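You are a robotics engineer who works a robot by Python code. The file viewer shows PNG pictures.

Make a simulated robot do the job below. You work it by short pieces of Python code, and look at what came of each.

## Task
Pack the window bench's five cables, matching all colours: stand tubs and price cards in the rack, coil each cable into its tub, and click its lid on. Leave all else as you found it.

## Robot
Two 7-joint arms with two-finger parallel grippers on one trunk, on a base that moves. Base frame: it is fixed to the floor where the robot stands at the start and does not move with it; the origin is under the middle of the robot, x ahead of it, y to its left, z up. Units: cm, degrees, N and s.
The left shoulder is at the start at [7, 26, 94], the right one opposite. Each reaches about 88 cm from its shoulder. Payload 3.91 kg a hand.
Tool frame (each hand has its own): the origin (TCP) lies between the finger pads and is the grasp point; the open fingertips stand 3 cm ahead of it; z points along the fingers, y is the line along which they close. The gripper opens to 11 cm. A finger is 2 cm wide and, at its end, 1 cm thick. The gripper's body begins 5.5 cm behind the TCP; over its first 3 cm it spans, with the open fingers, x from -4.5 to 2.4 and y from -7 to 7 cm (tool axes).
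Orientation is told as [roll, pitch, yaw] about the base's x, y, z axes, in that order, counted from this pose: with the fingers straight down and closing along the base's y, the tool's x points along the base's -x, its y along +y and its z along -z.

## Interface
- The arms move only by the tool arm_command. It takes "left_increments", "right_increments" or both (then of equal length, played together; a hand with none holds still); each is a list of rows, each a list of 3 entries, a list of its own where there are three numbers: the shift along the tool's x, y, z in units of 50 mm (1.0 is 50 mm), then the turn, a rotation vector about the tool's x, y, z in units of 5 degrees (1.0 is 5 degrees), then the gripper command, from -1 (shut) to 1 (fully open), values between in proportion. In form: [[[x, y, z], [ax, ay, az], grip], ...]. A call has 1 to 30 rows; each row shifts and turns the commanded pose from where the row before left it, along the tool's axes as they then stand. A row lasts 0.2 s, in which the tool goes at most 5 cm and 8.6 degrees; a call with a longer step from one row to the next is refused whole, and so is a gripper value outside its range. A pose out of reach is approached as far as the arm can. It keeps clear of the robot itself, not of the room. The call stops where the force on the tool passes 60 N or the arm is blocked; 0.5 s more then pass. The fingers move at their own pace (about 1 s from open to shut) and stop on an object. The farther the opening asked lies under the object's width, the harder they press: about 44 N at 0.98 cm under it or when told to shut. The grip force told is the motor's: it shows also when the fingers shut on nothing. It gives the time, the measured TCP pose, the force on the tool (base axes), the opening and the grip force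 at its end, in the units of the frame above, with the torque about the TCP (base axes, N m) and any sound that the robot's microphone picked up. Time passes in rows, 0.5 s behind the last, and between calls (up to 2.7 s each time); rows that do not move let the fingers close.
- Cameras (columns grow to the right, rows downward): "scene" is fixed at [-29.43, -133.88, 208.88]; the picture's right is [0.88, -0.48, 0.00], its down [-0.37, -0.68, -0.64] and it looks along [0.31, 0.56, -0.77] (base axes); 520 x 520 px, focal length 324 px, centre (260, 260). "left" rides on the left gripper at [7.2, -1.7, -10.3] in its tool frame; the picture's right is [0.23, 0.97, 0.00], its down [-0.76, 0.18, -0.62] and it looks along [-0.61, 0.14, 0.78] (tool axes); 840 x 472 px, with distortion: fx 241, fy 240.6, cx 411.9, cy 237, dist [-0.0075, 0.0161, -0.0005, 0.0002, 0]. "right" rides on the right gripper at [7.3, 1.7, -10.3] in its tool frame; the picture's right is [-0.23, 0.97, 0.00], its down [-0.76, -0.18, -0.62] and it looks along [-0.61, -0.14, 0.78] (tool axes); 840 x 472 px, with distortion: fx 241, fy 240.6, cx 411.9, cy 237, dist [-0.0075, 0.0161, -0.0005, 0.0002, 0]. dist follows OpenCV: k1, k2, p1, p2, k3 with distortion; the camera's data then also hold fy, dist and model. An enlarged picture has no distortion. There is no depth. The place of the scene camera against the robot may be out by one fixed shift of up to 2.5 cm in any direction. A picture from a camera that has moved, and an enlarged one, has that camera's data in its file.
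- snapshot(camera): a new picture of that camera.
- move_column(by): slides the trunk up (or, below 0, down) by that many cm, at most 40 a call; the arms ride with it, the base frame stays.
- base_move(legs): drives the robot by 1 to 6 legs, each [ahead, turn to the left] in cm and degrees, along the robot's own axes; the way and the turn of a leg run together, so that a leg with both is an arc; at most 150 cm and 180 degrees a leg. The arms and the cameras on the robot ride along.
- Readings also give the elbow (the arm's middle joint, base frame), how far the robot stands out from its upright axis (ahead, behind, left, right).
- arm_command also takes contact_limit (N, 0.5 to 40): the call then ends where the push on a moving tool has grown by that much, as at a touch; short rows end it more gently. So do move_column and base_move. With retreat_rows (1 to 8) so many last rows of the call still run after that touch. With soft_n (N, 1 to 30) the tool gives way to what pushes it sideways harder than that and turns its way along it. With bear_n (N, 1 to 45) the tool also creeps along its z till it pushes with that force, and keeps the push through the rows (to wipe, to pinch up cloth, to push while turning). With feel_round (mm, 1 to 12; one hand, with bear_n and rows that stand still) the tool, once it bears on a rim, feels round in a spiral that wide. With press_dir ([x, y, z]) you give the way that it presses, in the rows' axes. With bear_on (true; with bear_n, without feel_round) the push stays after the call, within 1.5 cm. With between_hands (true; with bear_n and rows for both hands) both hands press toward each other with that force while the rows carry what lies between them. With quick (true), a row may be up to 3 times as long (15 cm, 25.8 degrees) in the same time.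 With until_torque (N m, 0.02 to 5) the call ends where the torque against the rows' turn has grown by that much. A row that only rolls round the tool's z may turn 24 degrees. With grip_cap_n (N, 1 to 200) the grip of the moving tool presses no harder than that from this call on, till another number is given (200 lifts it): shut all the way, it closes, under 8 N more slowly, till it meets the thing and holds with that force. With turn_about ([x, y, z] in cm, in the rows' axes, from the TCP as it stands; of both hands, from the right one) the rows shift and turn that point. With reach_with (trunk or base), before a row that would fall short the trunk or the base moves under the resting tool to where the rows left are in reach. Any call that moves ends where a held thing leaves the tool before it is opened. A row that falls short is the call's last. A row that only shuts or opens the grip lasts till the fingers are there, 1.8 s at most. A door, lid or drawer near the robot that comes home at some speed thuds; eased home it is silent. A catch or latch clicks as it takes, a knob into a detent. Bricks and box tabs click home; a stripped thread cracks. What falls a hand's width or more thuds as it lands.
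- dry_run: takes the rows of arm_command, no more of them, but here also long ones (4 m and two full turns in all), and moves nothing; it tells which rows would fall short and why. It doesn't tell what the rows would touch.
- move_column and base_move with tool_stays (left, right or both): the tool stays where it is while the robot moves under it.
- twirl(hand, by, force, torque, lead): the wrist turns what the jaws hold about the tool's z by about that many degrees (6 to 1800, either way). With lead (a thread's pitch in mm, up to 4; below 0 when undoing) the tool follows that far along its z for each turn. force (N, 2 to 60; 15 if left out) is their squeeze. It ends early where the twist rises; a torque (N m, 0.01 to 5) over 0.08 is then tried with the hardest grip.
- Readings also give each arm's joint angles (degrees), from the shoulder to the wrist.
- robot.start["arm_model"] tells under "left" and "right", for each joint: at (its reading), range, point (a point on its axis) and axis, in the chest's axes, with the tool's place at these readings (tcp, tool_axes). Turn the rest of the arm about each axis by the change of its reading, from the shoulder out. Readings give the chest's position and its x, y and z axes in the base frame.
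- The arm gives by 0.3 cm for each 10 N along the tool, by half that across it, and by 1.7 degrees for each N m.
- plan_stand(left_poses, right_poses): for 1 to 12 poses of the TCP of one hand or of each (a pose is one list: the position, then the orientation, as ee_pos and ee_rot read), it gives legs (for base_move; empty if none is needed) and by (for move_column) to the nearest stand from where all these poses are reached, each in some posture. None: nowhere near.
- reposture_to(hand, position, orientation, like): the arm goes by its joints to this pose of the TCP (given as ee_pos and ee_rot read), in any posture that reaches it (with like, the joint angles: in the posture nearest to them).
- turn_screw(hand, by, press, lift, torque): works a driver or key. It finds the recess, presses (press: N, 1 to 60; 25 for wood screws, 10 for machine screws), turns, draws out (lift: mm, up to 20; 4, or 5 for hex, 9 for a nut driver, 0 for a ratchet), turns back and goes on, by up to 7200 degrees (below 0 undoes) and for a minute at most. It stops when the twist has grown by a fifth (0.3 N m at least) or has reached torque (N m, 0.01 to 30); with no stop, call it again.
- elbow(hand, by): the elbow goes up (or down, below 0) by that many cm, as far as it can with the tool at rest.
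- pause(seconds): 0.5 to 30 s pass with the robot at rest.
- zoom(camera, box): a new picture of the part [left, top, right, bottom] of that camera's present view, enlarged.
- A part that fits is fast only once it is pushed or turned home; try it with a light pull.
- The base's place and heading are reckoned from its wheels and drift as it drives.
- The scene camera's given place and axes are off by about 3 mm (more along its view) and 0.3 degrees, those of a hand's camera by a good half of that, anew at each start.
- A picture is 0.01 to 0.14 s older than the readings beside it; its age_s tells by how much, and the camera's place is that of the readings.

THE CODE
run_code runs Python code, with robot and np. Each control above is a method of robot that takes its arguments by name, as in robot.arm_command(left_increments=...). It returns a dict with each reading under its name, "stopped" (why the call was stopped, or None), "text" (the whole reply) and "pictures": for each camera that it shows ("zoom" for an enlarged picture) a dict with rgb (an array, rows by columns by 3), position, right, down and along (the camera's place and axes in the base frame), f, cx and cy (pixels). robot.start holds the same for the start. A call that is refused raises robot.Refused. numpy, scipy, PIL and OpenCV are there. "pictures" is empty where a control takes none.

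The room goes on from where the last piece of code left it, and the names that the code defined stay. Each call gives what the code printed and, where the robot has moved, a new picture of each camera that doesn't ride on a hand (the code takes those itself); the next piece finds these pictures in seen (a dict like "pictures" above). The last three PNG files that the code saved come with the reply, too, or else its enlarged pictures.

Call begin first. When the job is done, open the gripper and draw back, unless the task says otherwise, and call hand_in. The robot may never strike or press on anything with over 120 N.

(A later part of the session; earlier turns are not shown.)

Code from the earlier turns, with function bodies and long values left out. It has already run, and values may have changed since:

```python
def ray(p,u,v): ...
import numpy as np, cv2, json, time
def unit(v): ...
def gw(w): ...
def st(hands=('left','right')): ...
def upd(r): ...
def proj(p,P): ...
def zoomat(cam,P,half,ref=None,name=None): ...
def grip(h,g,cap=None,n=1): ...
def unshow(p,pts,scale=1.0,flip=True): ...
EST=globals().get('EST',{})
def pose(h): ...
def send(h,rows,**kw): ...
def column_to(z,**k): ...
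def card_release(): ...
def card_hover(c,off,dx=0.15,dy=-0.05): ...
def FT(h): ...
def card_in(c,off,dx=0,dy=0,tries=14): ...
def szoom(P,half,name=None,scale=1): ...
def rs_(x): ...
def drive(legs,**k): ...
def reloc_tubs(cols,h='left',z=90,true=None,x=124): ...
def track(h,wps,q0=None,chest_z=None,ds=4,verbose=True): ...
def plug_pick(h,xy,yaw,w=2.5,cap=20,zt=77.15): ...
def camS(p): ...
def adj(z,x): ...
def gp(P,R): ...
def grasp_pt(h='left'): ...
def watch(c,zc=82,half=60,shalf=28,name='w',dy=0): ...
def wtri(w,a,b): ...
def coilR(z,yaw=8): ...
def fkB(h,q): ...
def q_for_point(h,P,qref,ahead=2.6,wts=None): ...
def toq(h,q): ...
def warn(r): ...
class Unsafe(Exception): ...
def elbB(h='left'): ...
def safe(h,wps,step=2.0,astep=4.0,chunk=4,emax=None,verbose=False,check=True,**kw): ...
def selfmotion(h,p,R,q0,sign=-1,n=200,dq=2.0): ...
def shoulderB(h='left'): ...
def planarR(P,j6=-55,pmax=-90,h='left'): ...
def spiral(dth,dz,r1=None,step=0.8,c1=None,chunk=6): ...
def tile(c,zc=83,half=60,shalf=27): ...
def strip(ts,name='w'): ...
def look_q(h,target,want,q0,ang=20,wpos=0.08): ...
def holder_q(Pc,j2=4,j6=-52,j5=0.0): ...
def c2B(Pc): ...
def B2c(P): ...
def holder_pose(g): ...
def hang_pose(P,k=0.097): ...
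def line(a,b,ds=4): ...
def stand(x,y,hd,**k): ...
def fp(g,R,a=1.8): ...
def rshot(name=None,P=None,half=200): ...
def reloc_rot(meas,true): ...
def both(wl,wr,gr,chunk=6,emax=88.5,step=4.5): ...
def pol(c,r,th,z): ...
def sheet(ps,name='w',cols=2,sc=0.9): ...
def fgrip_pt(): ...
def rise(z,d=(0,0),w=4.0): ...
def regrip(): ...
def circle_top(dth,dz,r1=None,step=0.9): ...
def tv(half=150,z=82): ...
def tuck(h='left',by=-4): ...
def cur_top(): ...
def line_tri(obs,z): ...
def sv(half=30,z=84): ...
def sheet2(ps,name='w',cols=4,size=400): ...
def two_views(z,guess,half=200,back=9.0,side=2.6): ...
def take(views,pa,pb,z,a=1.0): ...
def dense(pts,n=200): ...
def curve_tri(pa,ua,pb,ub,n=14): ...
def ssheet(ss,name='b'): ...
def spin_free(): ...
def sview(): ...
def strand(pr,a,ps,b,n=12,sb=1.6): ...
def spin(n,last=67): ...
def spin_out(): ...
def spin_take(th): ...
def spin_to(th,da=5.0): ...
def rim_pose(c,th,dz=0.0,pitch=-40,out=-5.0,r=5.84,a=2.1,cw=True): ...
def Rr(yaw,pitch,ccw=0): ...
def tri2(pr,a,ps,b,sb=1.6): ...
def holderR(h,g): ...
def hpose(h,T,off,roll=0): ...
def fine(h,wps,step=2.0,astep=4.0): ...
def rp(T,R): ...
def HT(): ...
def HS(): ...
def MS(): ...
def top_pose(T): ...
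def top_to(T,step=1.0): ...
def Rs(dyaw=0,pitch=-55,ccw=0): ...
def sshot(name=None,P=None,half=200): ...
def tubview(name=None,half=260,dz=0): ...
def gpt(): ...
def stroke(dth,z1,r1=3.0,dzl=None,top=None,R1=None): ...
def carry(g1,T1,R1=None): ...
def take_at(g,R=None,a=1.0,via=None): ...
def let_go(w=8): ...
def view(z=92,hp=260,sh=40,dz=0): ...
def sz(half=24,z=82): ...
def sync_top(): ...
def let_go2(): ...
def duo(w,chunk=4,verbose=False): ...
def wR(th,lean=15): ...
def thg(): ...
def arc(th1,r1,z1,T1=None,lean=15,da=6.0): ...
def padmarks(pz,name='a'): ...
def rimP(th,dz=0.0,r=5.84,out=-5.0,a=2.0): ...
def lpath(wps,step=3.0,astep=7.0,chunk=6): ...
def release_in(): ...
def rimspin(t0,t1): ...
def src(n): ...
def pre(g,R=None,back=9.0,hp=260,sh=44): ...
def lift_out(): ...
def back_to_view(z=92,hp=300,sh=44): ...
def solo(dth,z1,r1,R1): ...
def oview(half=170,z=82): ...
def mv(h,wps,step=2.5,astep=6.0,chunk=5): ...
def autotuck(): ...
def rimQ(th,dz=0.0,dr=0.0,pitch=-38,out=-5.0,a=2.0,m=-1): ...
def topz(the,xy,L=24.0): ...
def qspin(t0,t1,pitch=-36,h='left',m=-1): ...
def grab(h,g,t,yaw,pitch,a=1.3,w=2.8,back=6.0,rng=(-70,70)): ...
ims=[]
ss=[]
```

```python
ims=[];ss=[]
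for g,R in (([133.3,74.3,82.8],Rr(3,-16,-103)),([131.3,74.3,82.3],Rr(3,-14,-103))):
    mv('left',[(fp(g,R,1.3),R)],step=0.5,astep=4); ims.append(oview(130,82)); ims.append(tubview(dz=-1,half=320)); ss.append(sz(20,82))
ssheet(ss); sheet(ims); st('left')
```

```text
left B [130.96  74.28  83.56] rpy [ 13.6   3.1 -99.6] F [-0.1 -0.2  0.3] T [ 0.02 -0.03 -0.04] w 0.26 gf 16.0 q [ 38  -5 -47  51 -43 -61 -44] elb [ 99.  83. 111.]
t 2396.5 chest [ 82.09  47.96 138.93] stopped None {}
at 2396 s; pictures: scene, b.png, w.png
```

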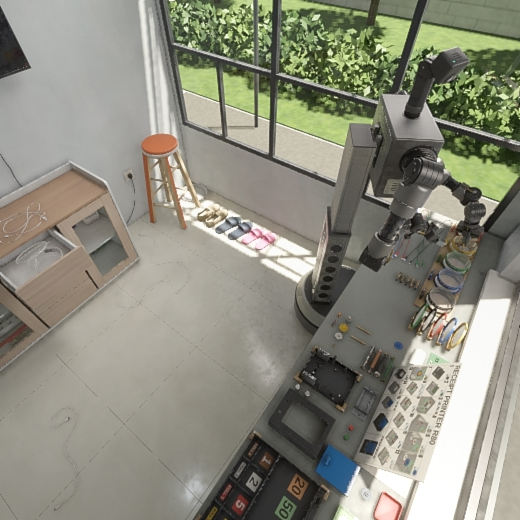

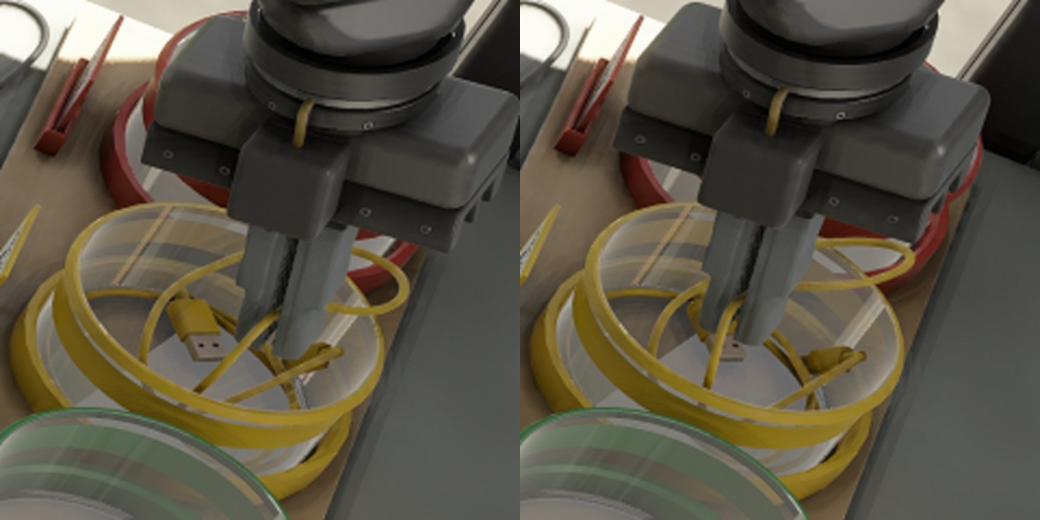

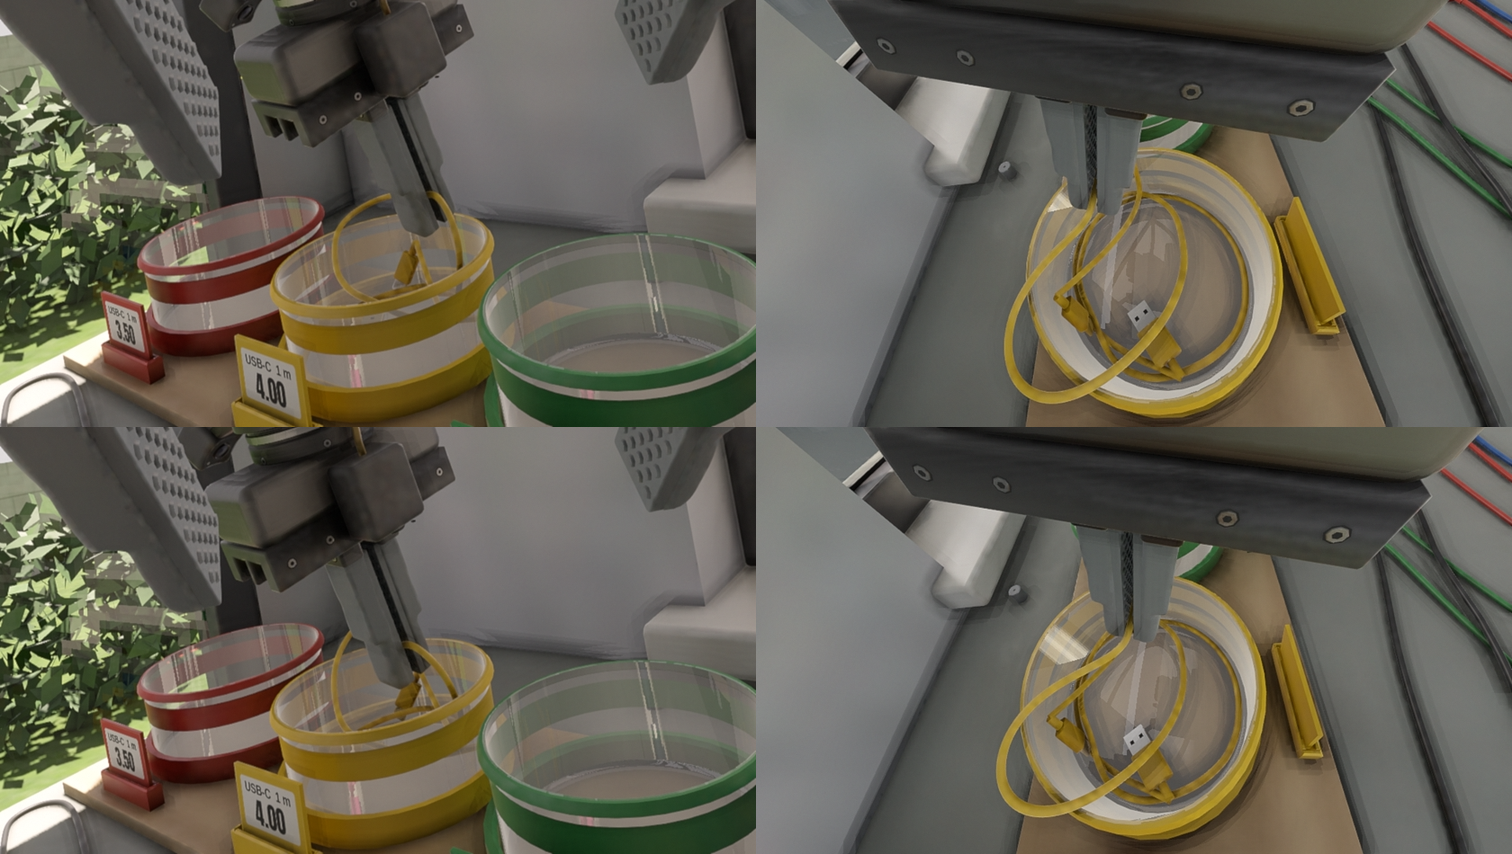

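```python
ims=[];ss=[]
column_to(136,tool_stays='both'); EST.clear(); autotuck()
for g,R in (([134.0,75.0,81.5],Rr(3,-16,-90)),([134.6,75.3,78.8],Rr(3,-18,-88))):
    mv('left',[(fp(g,R,1.3),R)],step=0.5,astep=4); ims.append(oview(130,82)); ims.append(tubview(dz=-1,half=320)); ss.append(sz(20,82))
ssheet(ss); sheet(ims); st('left')
```

```text
left B [134.21  75.28  80.02] rpy [ 18.   -0.6 -85.1] F [ 0.6 -0.1  0.5] T [-0.02  0.01 -0.02] w 0.26 gf 16.1 q [ 39  -8 -46  42 -30 -55 -42] elb [100.  81. 109.]
t 2401.7 chest [ 82.22  47.97 136.06] stopped None {}
at 2402 s; pictures: scene, b.png, w.png
```

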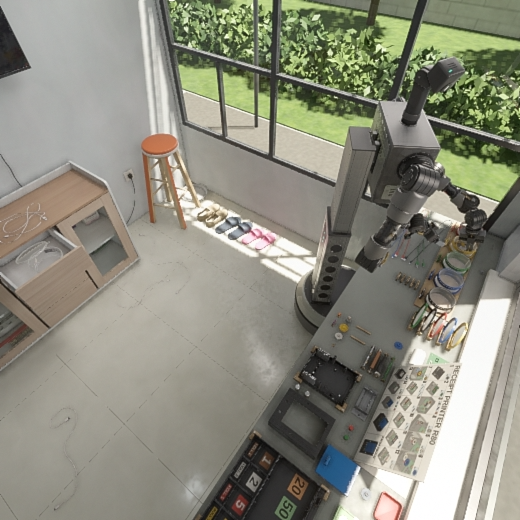

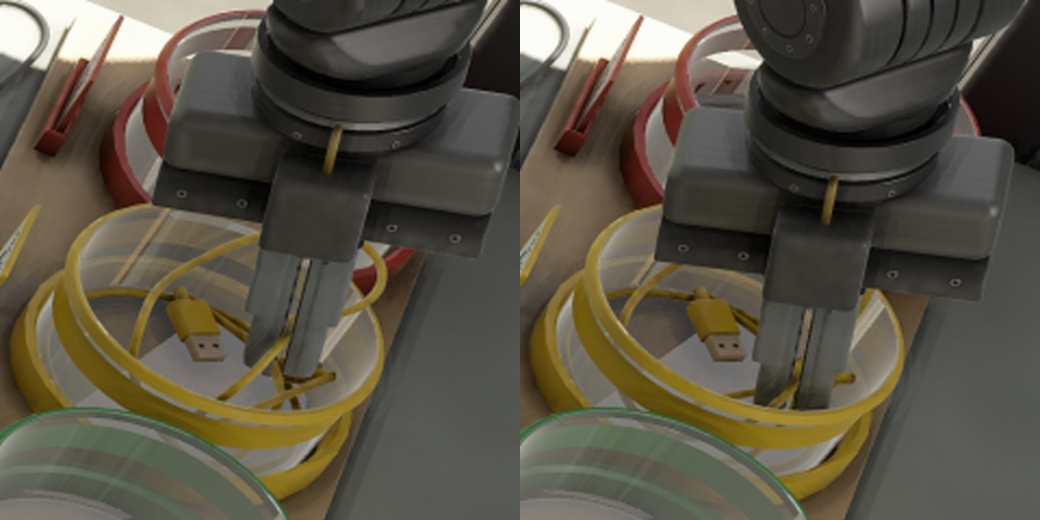

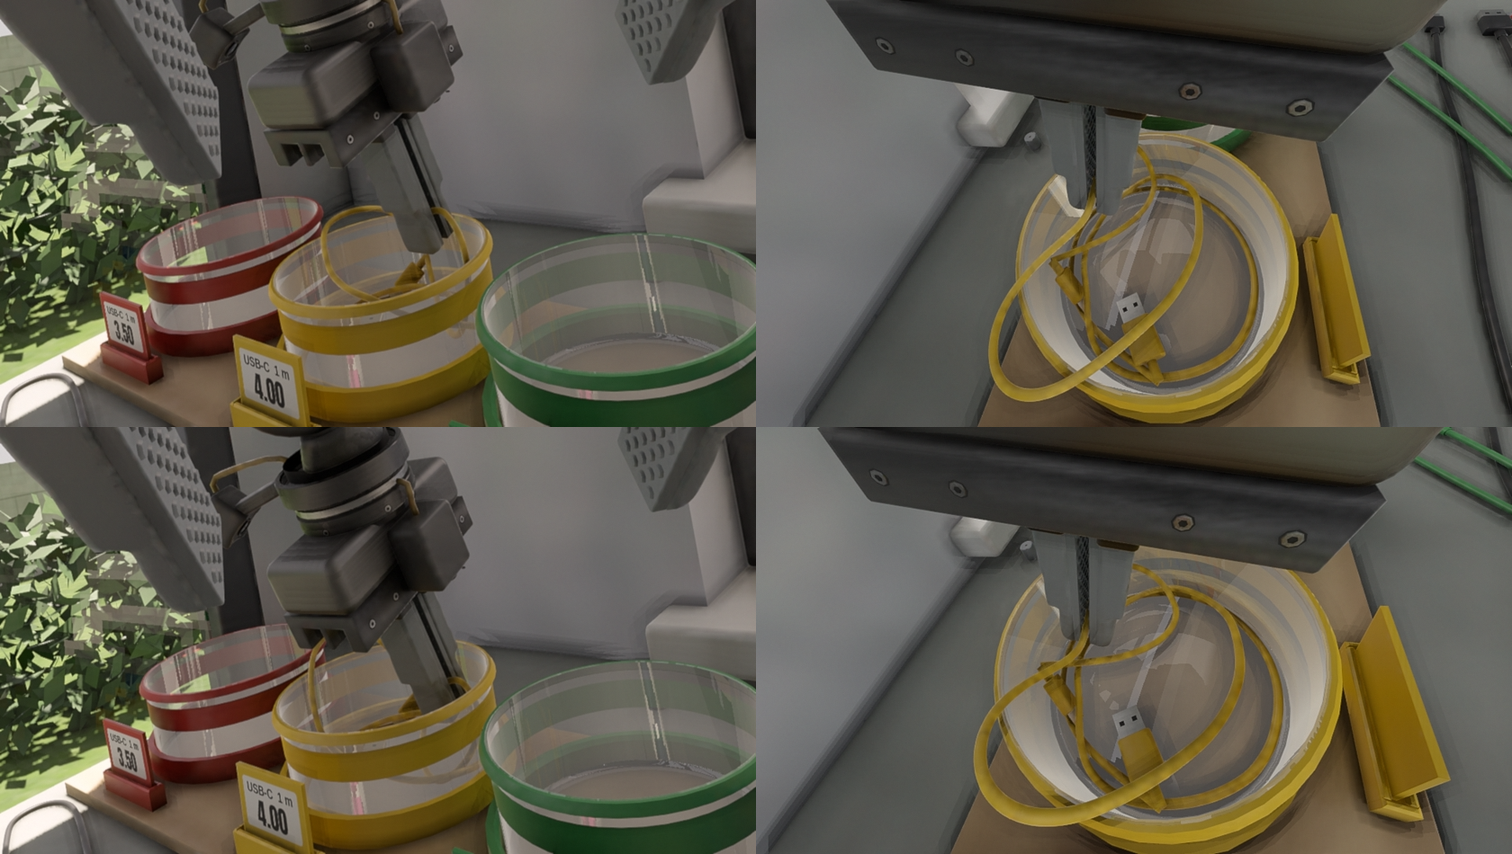

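```python
ims=[]
R=Rr(3,-18,-88); mv('left',[(fp([134.3,75.3,78.0],R,1.3),R)],step=0.4)
grip('left',gw(0.7),n=3); ims+=[oview(130,82),tubview(dz=-1,half=320)]
grip('left',gw(1.6),n=3); ims+=[oview(130,82),tubview(dz=-1,half=320)]
sheet(ims); ssheet([sz(20,82)]); st('left')
```

```text
left B [133.89  75.22  79.22] rpy [ 17.9  -0.7 -85.1] F [0.3 0.2 0.2] T [0.   0.   0.02] w 1.56 gf 0.1 q [ 39  -8 -46  42 -29 -54 -43] elb [100.  81. 109.]
t 2404.8 chest [ 82.2   47.98 136.06] stopped None {}
at 2405 s; pictures: scene, w.png, b.png
```

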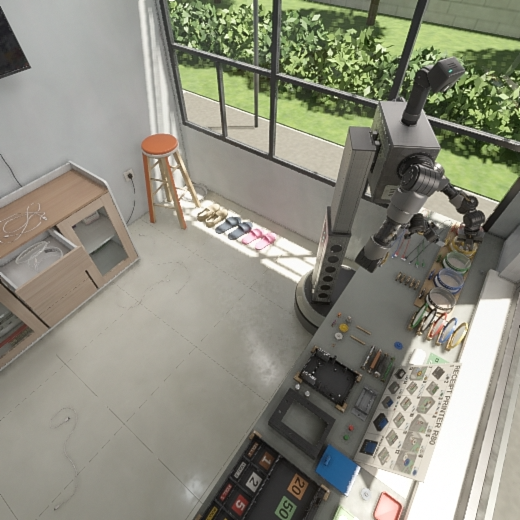

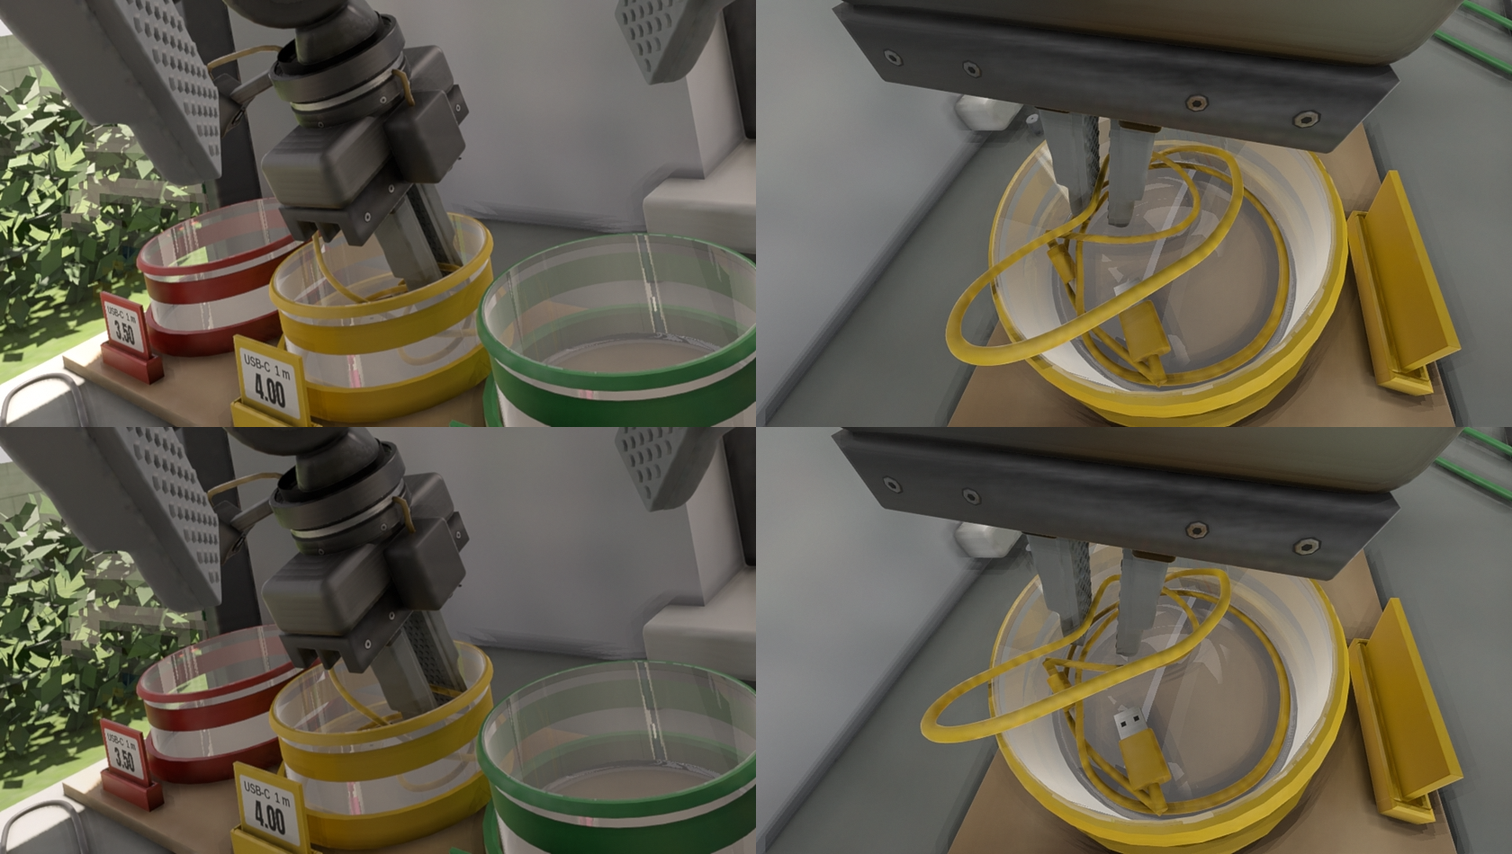

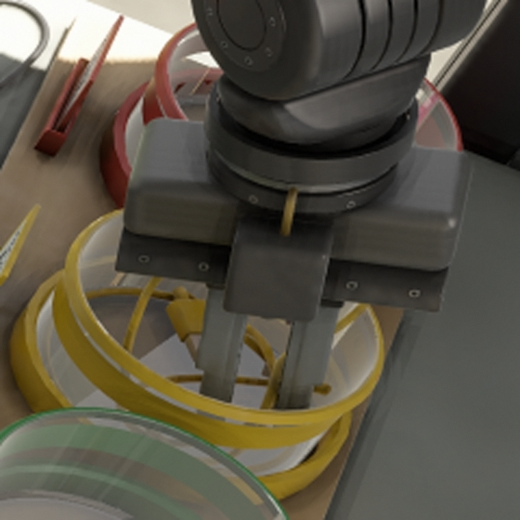

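```python
ims=[]
mv('left',[(fp([134.6,75.2,79.5],R,1.3),R,gw(2.0)),(fp([134.6,74.5,82.5],R,1.3),R,gw(2.6))],step=0.5); ims+=[oview(130,82),tubview(dz=-1,half=320)]
mv('left',[(fp([133.5,73.5,88],R,1.3),R,gw(4))],step=1); ims+=[oview(130,82),tubview(dz=-1,half=320)]
sheet(ims); ssheet([sz(20,82)]); st('left')
```

```text
left B [133.1   73.51  89.25] rpy [ 18.   -0.6 -85.1] F [ 0.  -0.1  0.3] T [ 0.01 -0.04 -0.01] w 4.05 gf 0.0 q [ 35  -8 -32  65 -48 -76 -33] elb [ 99.  80. 107.]
t 2410.8 chest [ 82.18  47.96 136.06] stopped None {}
at 2411 s; pictures: scene, w.png, b.png
```

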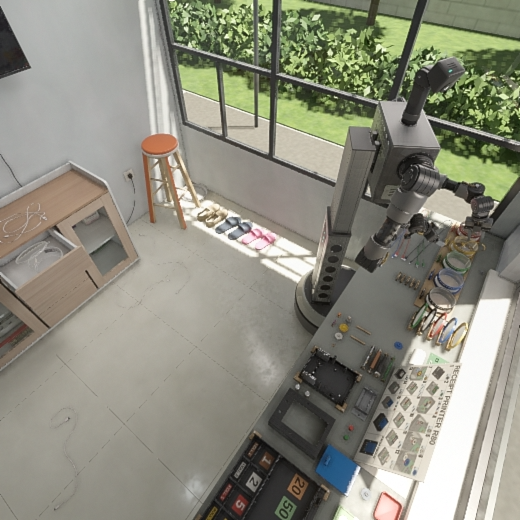

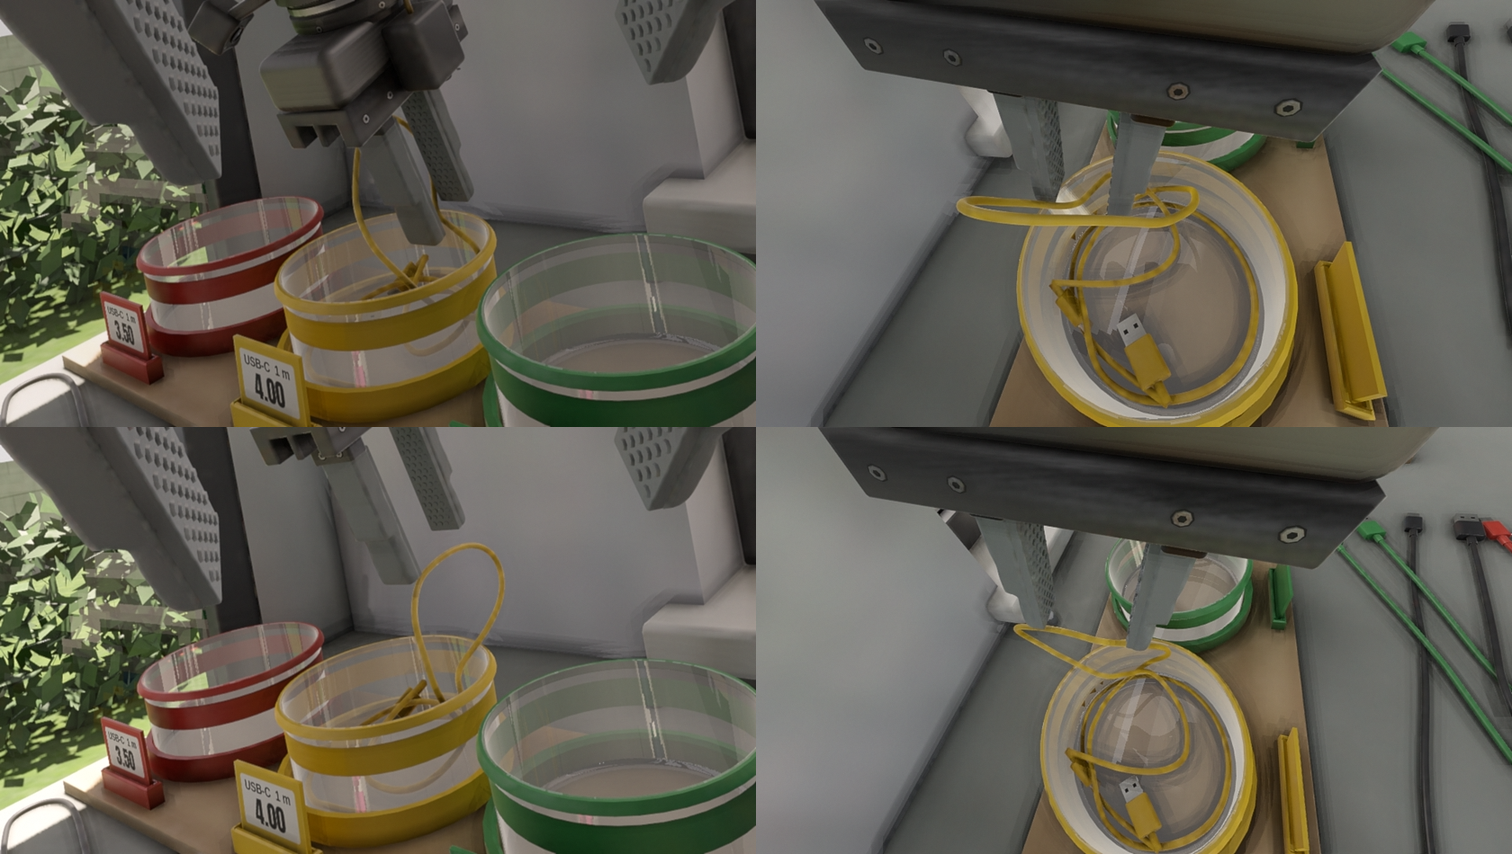

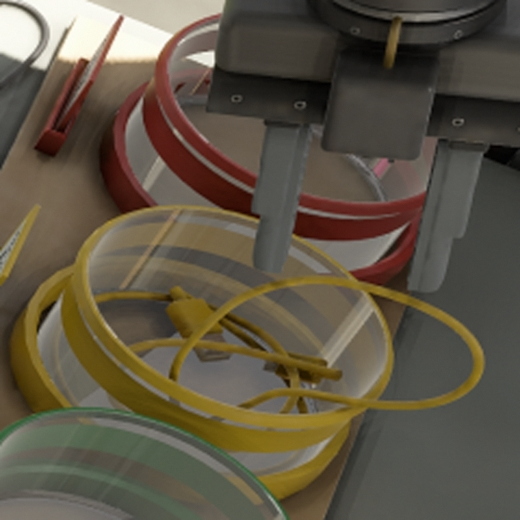

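```python
mv('left',[([132,76,93],Rr(3,-22,-80),gw(6))]); column_to(140,tool_stays='both'); EST.clear()
mv('left',[([128,77,94],Rr(0,-32,-10),gw(7))])
pl=zoomat('left',[135,73,83],220,None,'a'); pq=zoomat('right',[135,73,83],120,None,'b'); ps=szoom([134,74,82],18,'c',1.6)
```

```text
at 2417 s; pictures: scene, a.png, b.png, c.png
```

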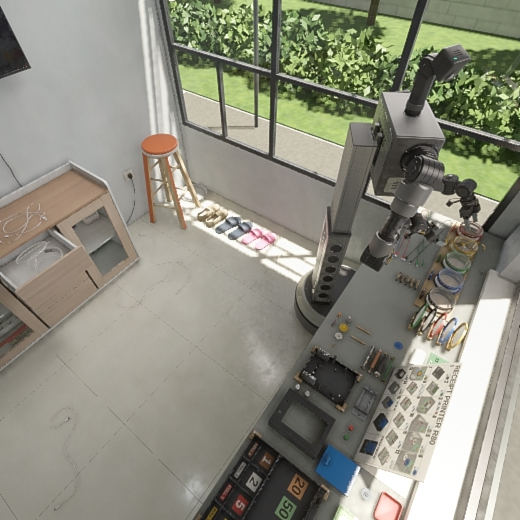

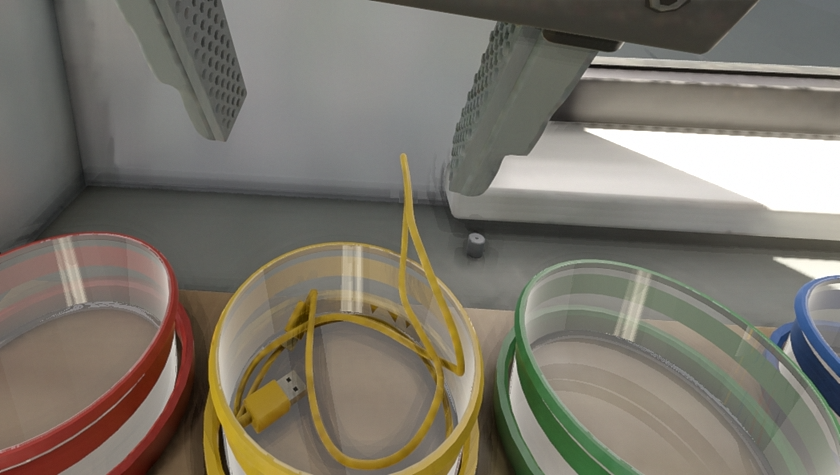

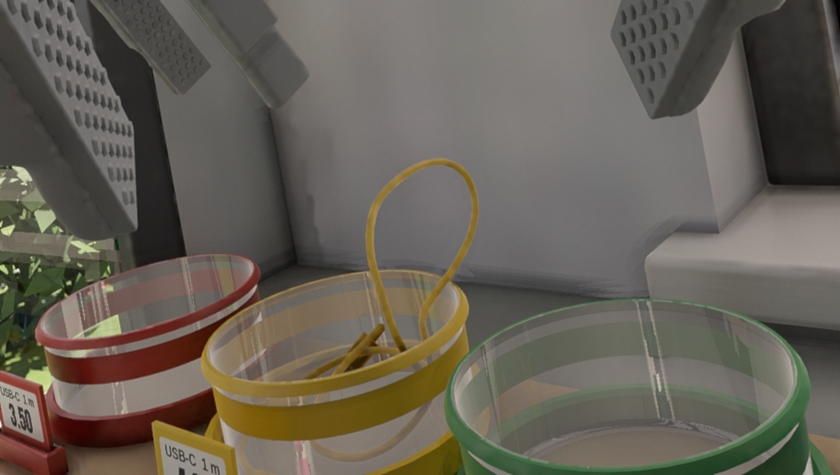

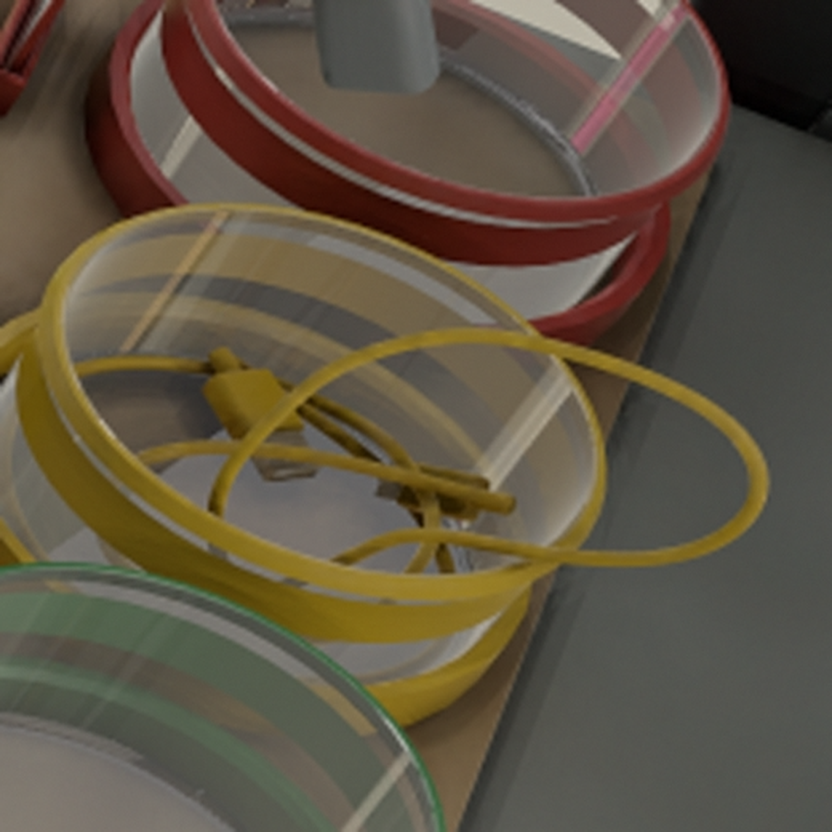

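```python
A=[(402,347),(385,305),(372,260),(374,212),(400,178),(437,161),(466,175),(475,215),(460,262),(435,295),(423,335)]
Bp=[(215,510),(240,455),(300,390),(390,343),(490,335),(620,367),(720,420),(762,480),(735,530),(660,556),(550,552),(420,535),(340,560)]
cv=strand(pq,A,ps,Bp,14)
print(proj(pl,cv[:,:3]).round(0)[:,:]*[-1,-1]+[839,474])
```

```text
[[135.1  75.4  77.4   0.    0.    3.3 338.3]
 [130.9  71.7  81.1   0.    6.7   5.  256.4]
 [141.6  82.6  77.1   0.   22.5  11.2  32.2]
 [139.1  80.3  80.1   0.   27.    7.9  27.5]
 [133.   73.7  84.4   0.   37.    3.  287. ]
 [133.7  73.2  85.4   0.1  38.4   3.8 294.7]
 [135.4  73.   85.9   0.   40.2   4.9 312.5]
 [138.2  73.3  85.5   0.   43.1   7.  331.7]
 [130.1  65.8  87.    0.   54.2  11.  259.6]
 [139.9  73.4  82.3   0.   67.5   8.5 337.4]
 [138.6  73.2  81.    0.   69.2   7.4 332.7]
 [137.8  74.   79.9   0.   70.8   6.3 335.6]
 [135.5  73.4  79.6   0.   73.3   4.7 316.5]
 [134.5  73.3  78.6   0.   74.7   4.1 305.9]]
[[367. 318.]
 [459. 342.]
 [259. 234.]
 [288. 222.]
 [412. 243.]
 [425. 213.]
 [426. 181.]
 [412. 159.]
 [648. 251.]
 [404. 191.]
 [407. 221.]
 [393. 246.]
 [407. 283.]
 [408. 315.]]
at 2417 s; pictures: none, as the robot has not moved
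```

```python
(o,d1),(o,d2)=[ray(pl,*uv) for uv in unshow(pl,[(403,156),(409,215)])]; n=unit(np.cross(d1,d2))
for uv in A[2:9]:
    o2,d=ray(pq,*unshow(pq,[uv])[0]); t=(o-o2)@n/(d@n); print(uv,(o2+d*t).round(2))
```

```text
(372, 260) [132.31  73.51  82.8 ]
(374, 212) [133.24  73.77  84.6 ]
(400, 178) [135.43  73.86  85.48]
(437, 161) [138.23  73.78  85.49]
(466, 175) [140.    73.54  84.28]
(475, 215) [139.74  73.23  82.33]
(460, 262) [137.66  73.03  80.74]
at 2417 s; pictures: none, as the robot has not moved
```

```python
mv('left',[([134,74.5,93],Rr(0,-22,-3),gw(3))])
ok,p1=grab('left',[137.3,73.8,85.55],[1,-0.03,0.03],0,-20,a=1.5,w=3,back=5,rng=(-30,30)); assert ok
ims=[p1]; R=pose('left')[1]
column_to(137,tool_stays='both'); EST.clear()
for g in ([135.3,76.8,85],[132.6,79.3,82.8]):
    mv('left',[(fp(g,R,1.5),R)],step=0.6); ims+=[oview(130,82),tubview(dz=-1,half=320)]
sheet(ims); ssheet([sz(20,82)]); st('left')
```

```text
roll -2.0 cable in tool [-0.95  0.    0.31]
w 0.27
left B [132.04  79.28  84.22] rpy [  0.8 -19.8  -2.2] F [-0.2 -0.  -0.3] T [-0.04 -0.03  0.01] w 0.27 gf 14.2 q [ 28  -6 -26  62 -24 -69  19] elb [ 95.  80. 105.]
t 2429.7 chest [ 82.19  48.02 136.9 ] stopped None {}
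at 2430 s; pictures: scene, w.png, b.png
```

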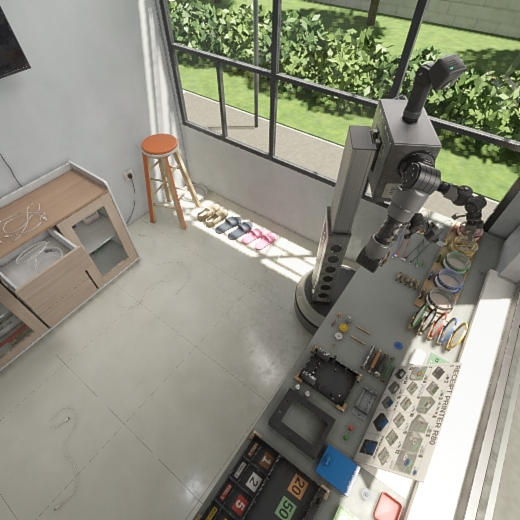

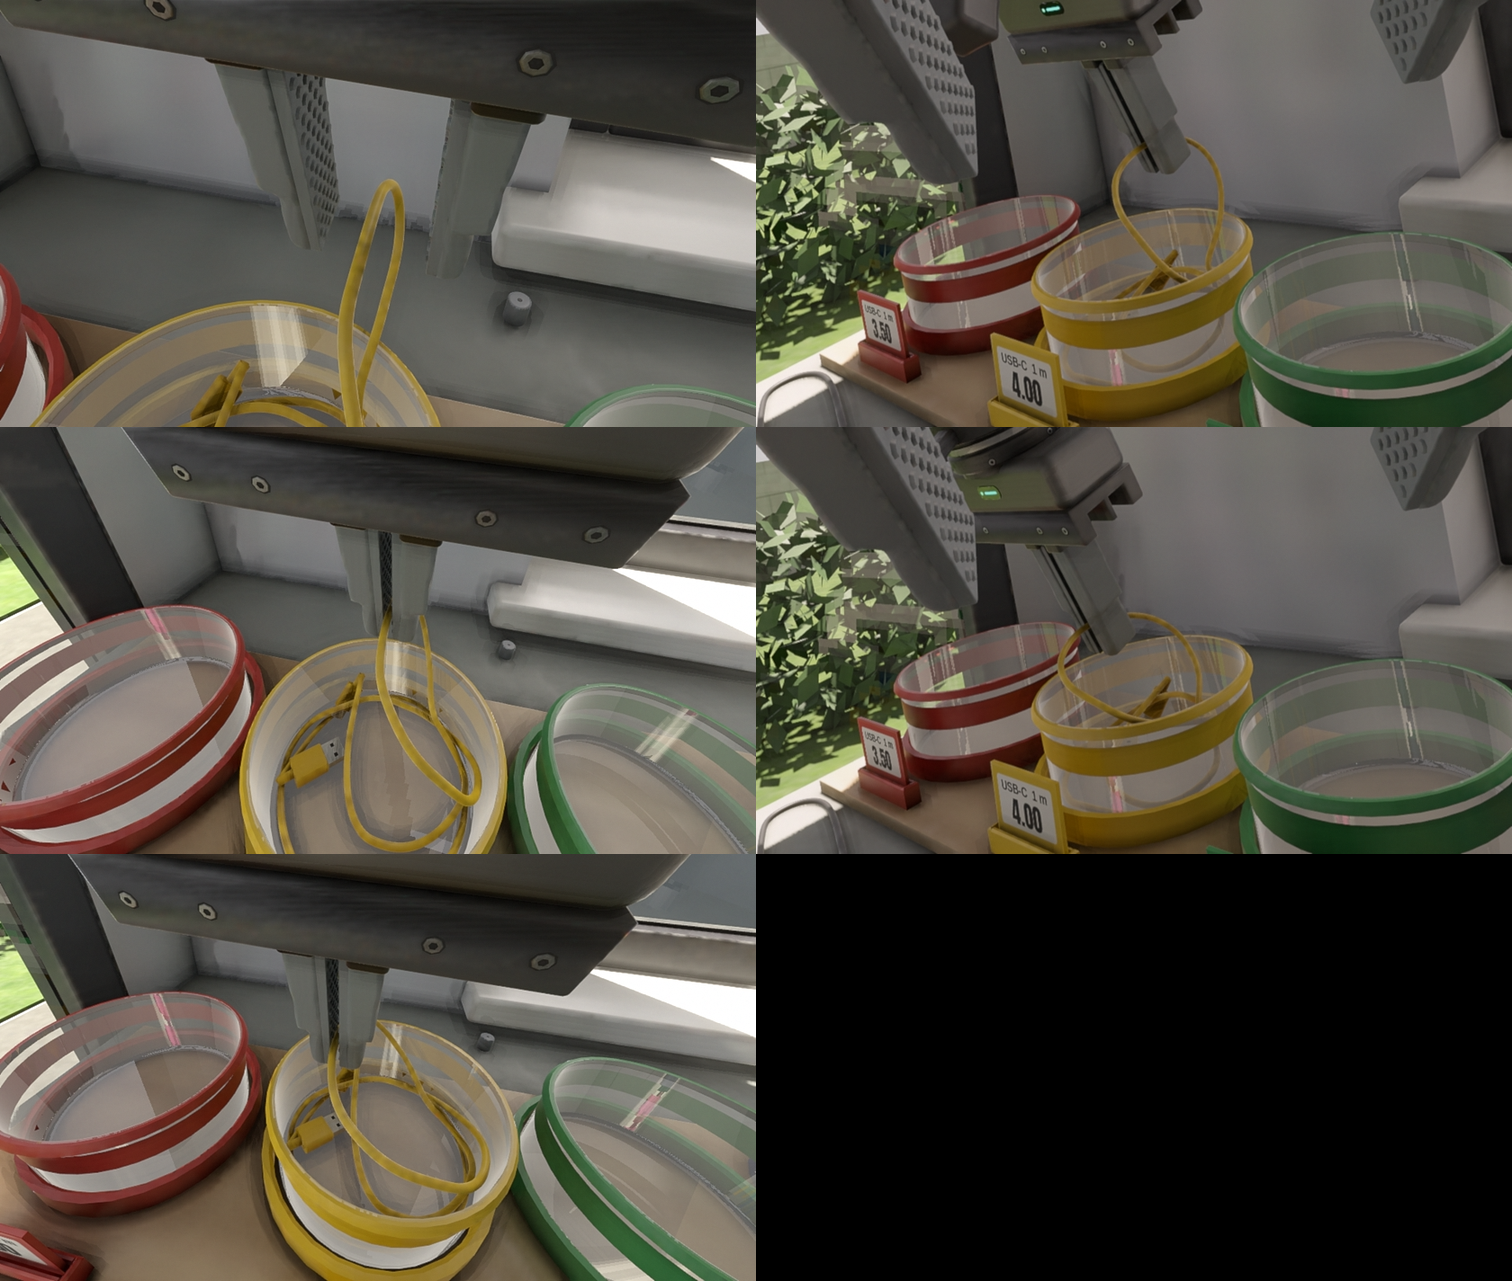

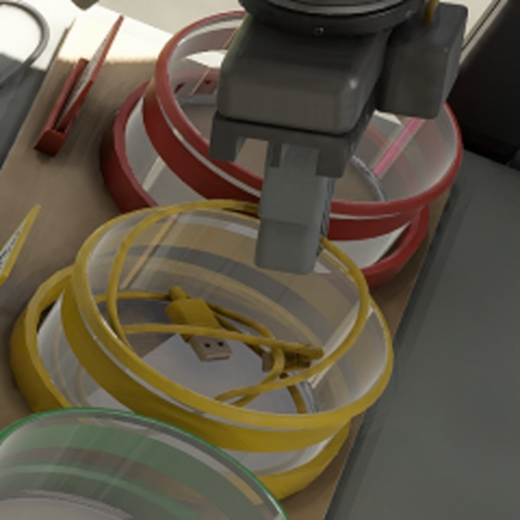

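```python
ims=[]; R=Rr(5,-14,0)
for g in ([131.6,79.7,80.2],[131.3,79.7,77.7]):
    mv('left',[(fp(g,R,1.5),R)],step=0.5); ims+=[oview(130,82),tubview(dz=-1.5,half=320)]; print(FT('left')[0].round(1))
sheet(ims); ssheet([sz(20,82)]); st('left')
```

```text
[0.4 0.  0.8]
[-0.3  1.   2.3]
left B [130.98  79.67  79.16] rpy [ -0.1 -14.    5.1] F [-0.3  1.   2.3] T [-0.02  0.02  0.02] w 0.27 gf 14.3 q [ 31  -8 -28  49 -18 -64  21] elb [ 97.  80. 106.]
t 2434.0 chest [ 82.17  47.99 136.9 ] stopped None {}
at 2434 s; pictures: scene, w.png, b.png
```

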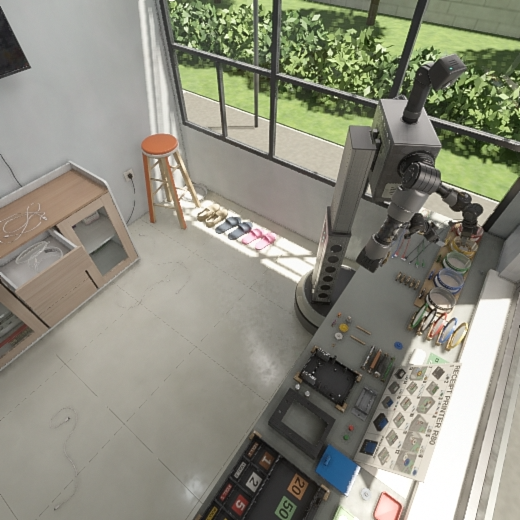

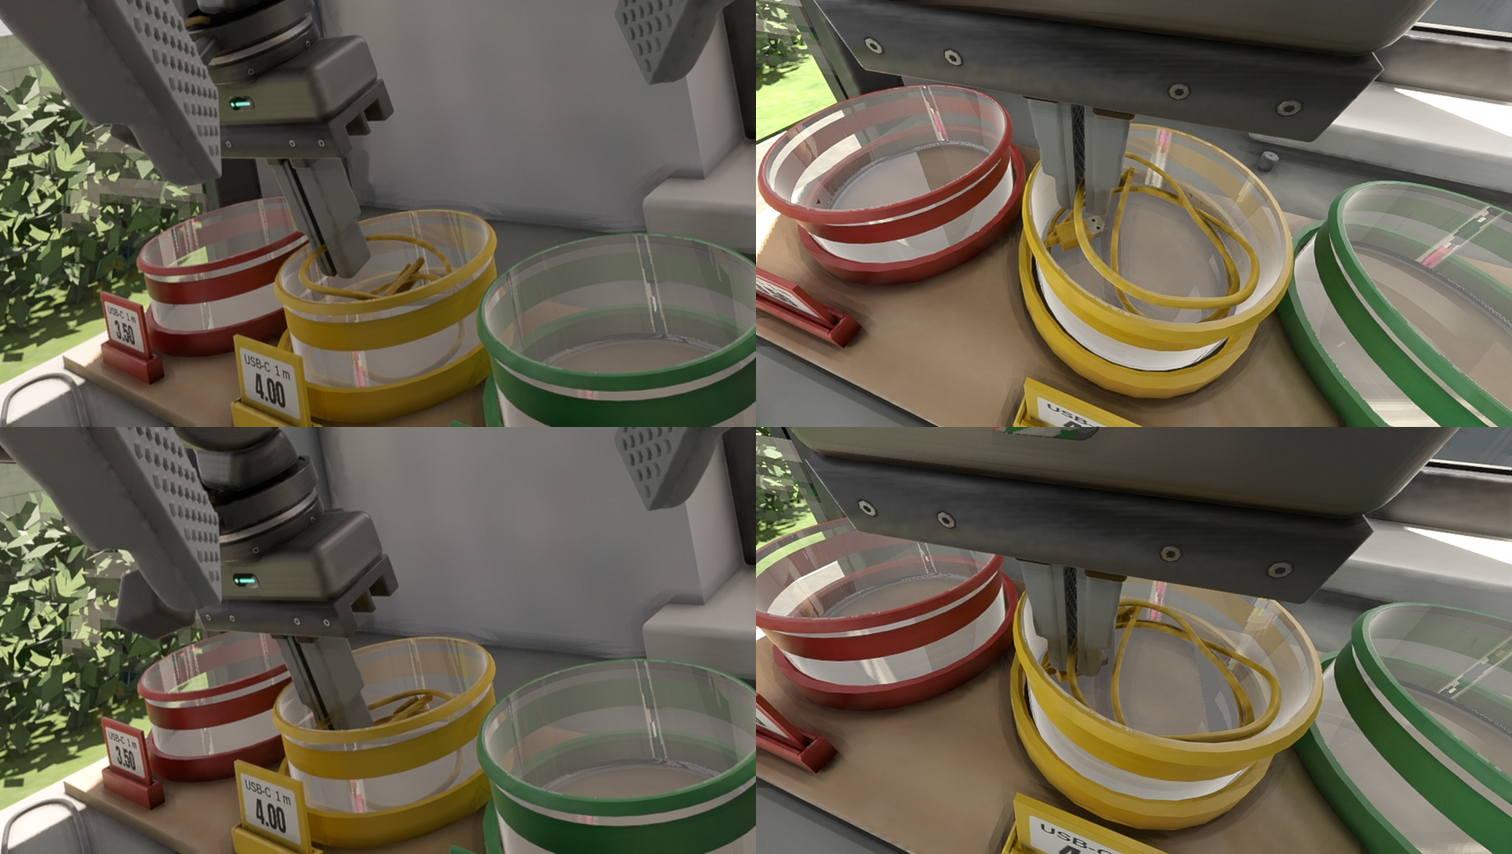

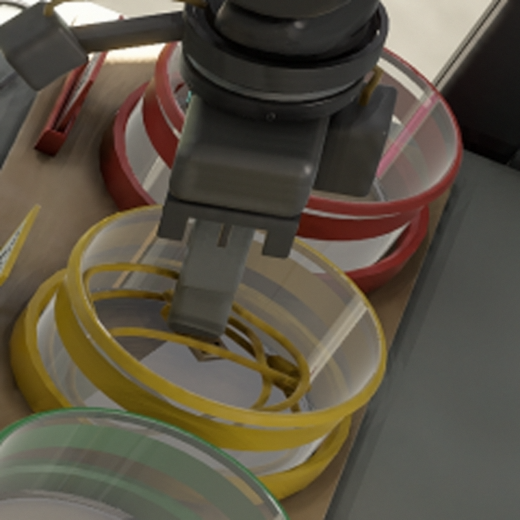

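```python
mv('left',[(fp([131.3,79.6,77.85],R,1.5),R)],step=0.5); upd(robot.pause(seconds=30)); ims=[]
grip('left',gw(0.7),n=3); ims+=[oview(130,82),tubview(dz=-1.5,half=320)]
grip('left',gw(1.4),n=3); upd(robot.pause(seconds=2)); ims+=[oview(130,82),tubview(dz=-1.5,half=320)]
sheet(ims); ssheet([sz(20,82)]); st('left')
```

```text
left B [130.93  79.54  79.28] rpy [ -0.1 -14.    4.9] F [ 1.4 -0.4 -0.1] T [ 0.03 -0.01 -0.02] w 1.41 gf 0.1 q [ 31  -8 -28  49 -18 -65  21] elb [ 96.  80. 107.]
t 2468.6 chest [ 82.2   48.01 136.9 ] stopped None {}
at 2469 s; pictures: scene, w.png, b.png
```

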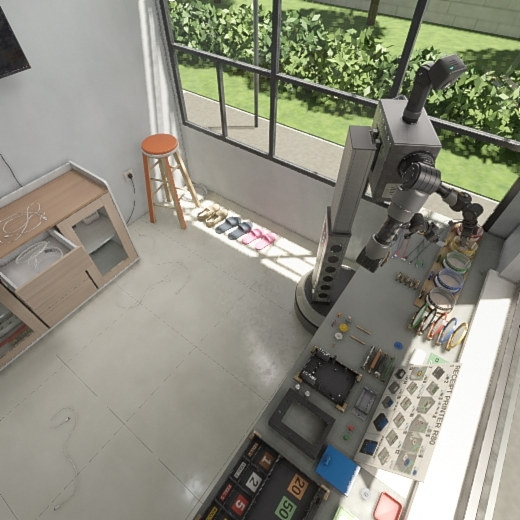

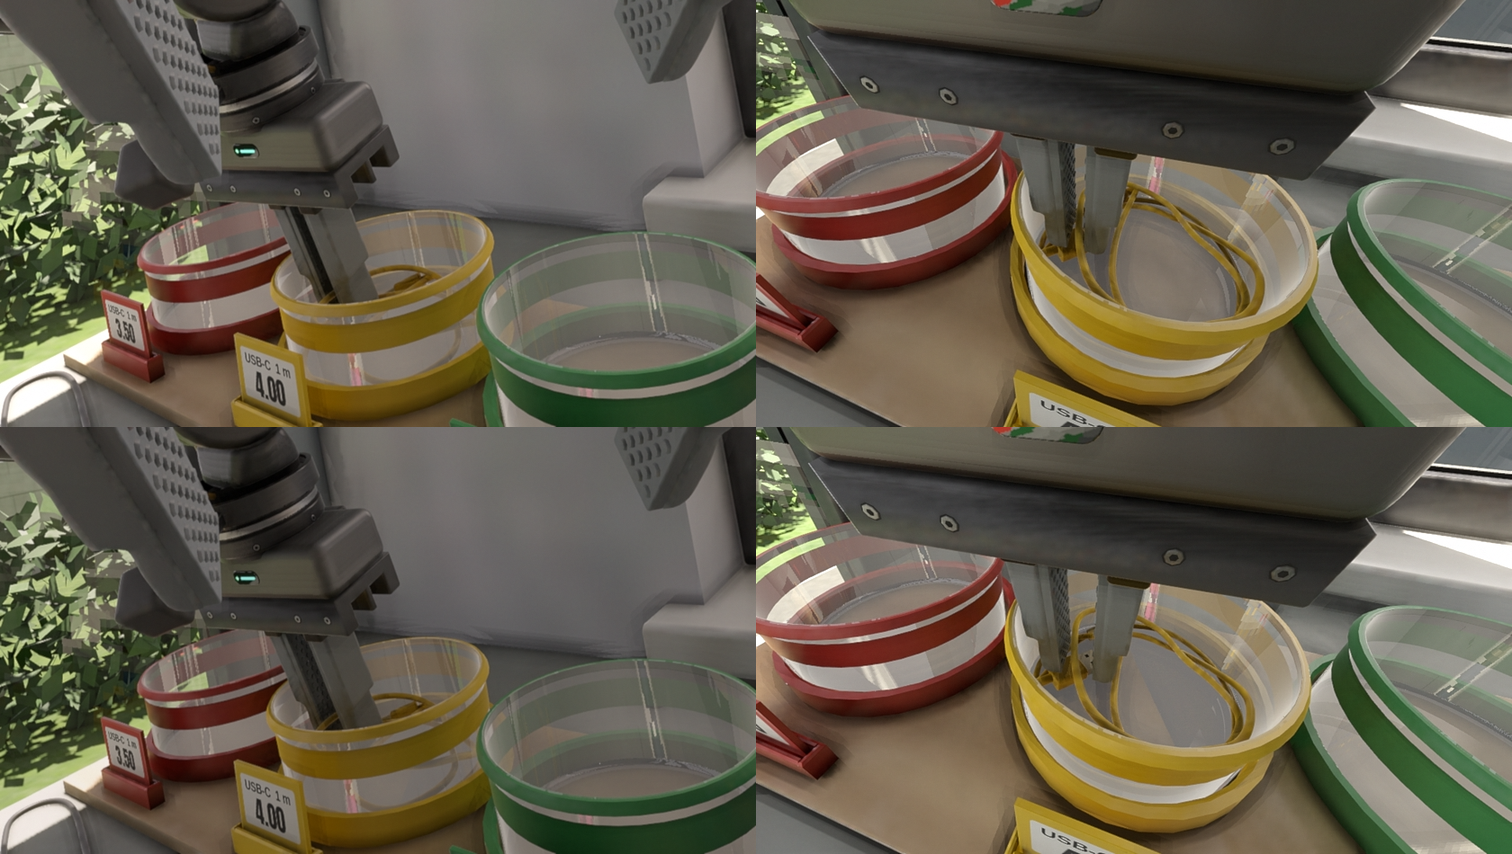

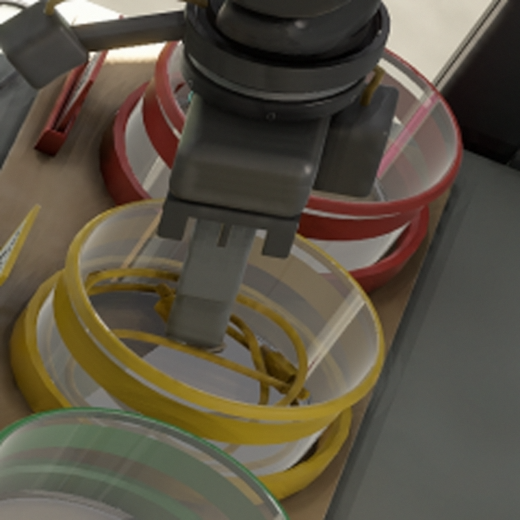

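```python
ims=[]
mv('left',[(fp([131.3,79.7,79.0],R,1.5),R),(fp([131.3,79.7,81.5],R,1.5),R)],step=0.3,chunk=10); ims+=[oview(130,82),tubview(dz=-1.5,half=320)]
mv('left',[(fp([131.3,78.5,88],R,1.5),R,gw(8))],step=1.2); upd(robot.pause(seconds=3)); ims+=[oview(130,82),tubview(dz=-1.5,half=240)]
sheet(ims); ssheet([sz(16,79)]); st('left')
```

```text
left B [130.95  78.5   89.44] rpy [  0.1 -14.    5. ] F [ 0.1 -0.4  0.2] T [-0.    0.01  0.02] w 8.06 gf 0.0 q [ 28 -10 -20  72 -24 -86  22] elb [ 96.  78. 105.]
t 2477.5 chest [ 82.2   48.01 136.9 ] stopped None {}
at 2477 s; pictures: scene, w.png, b.png
```

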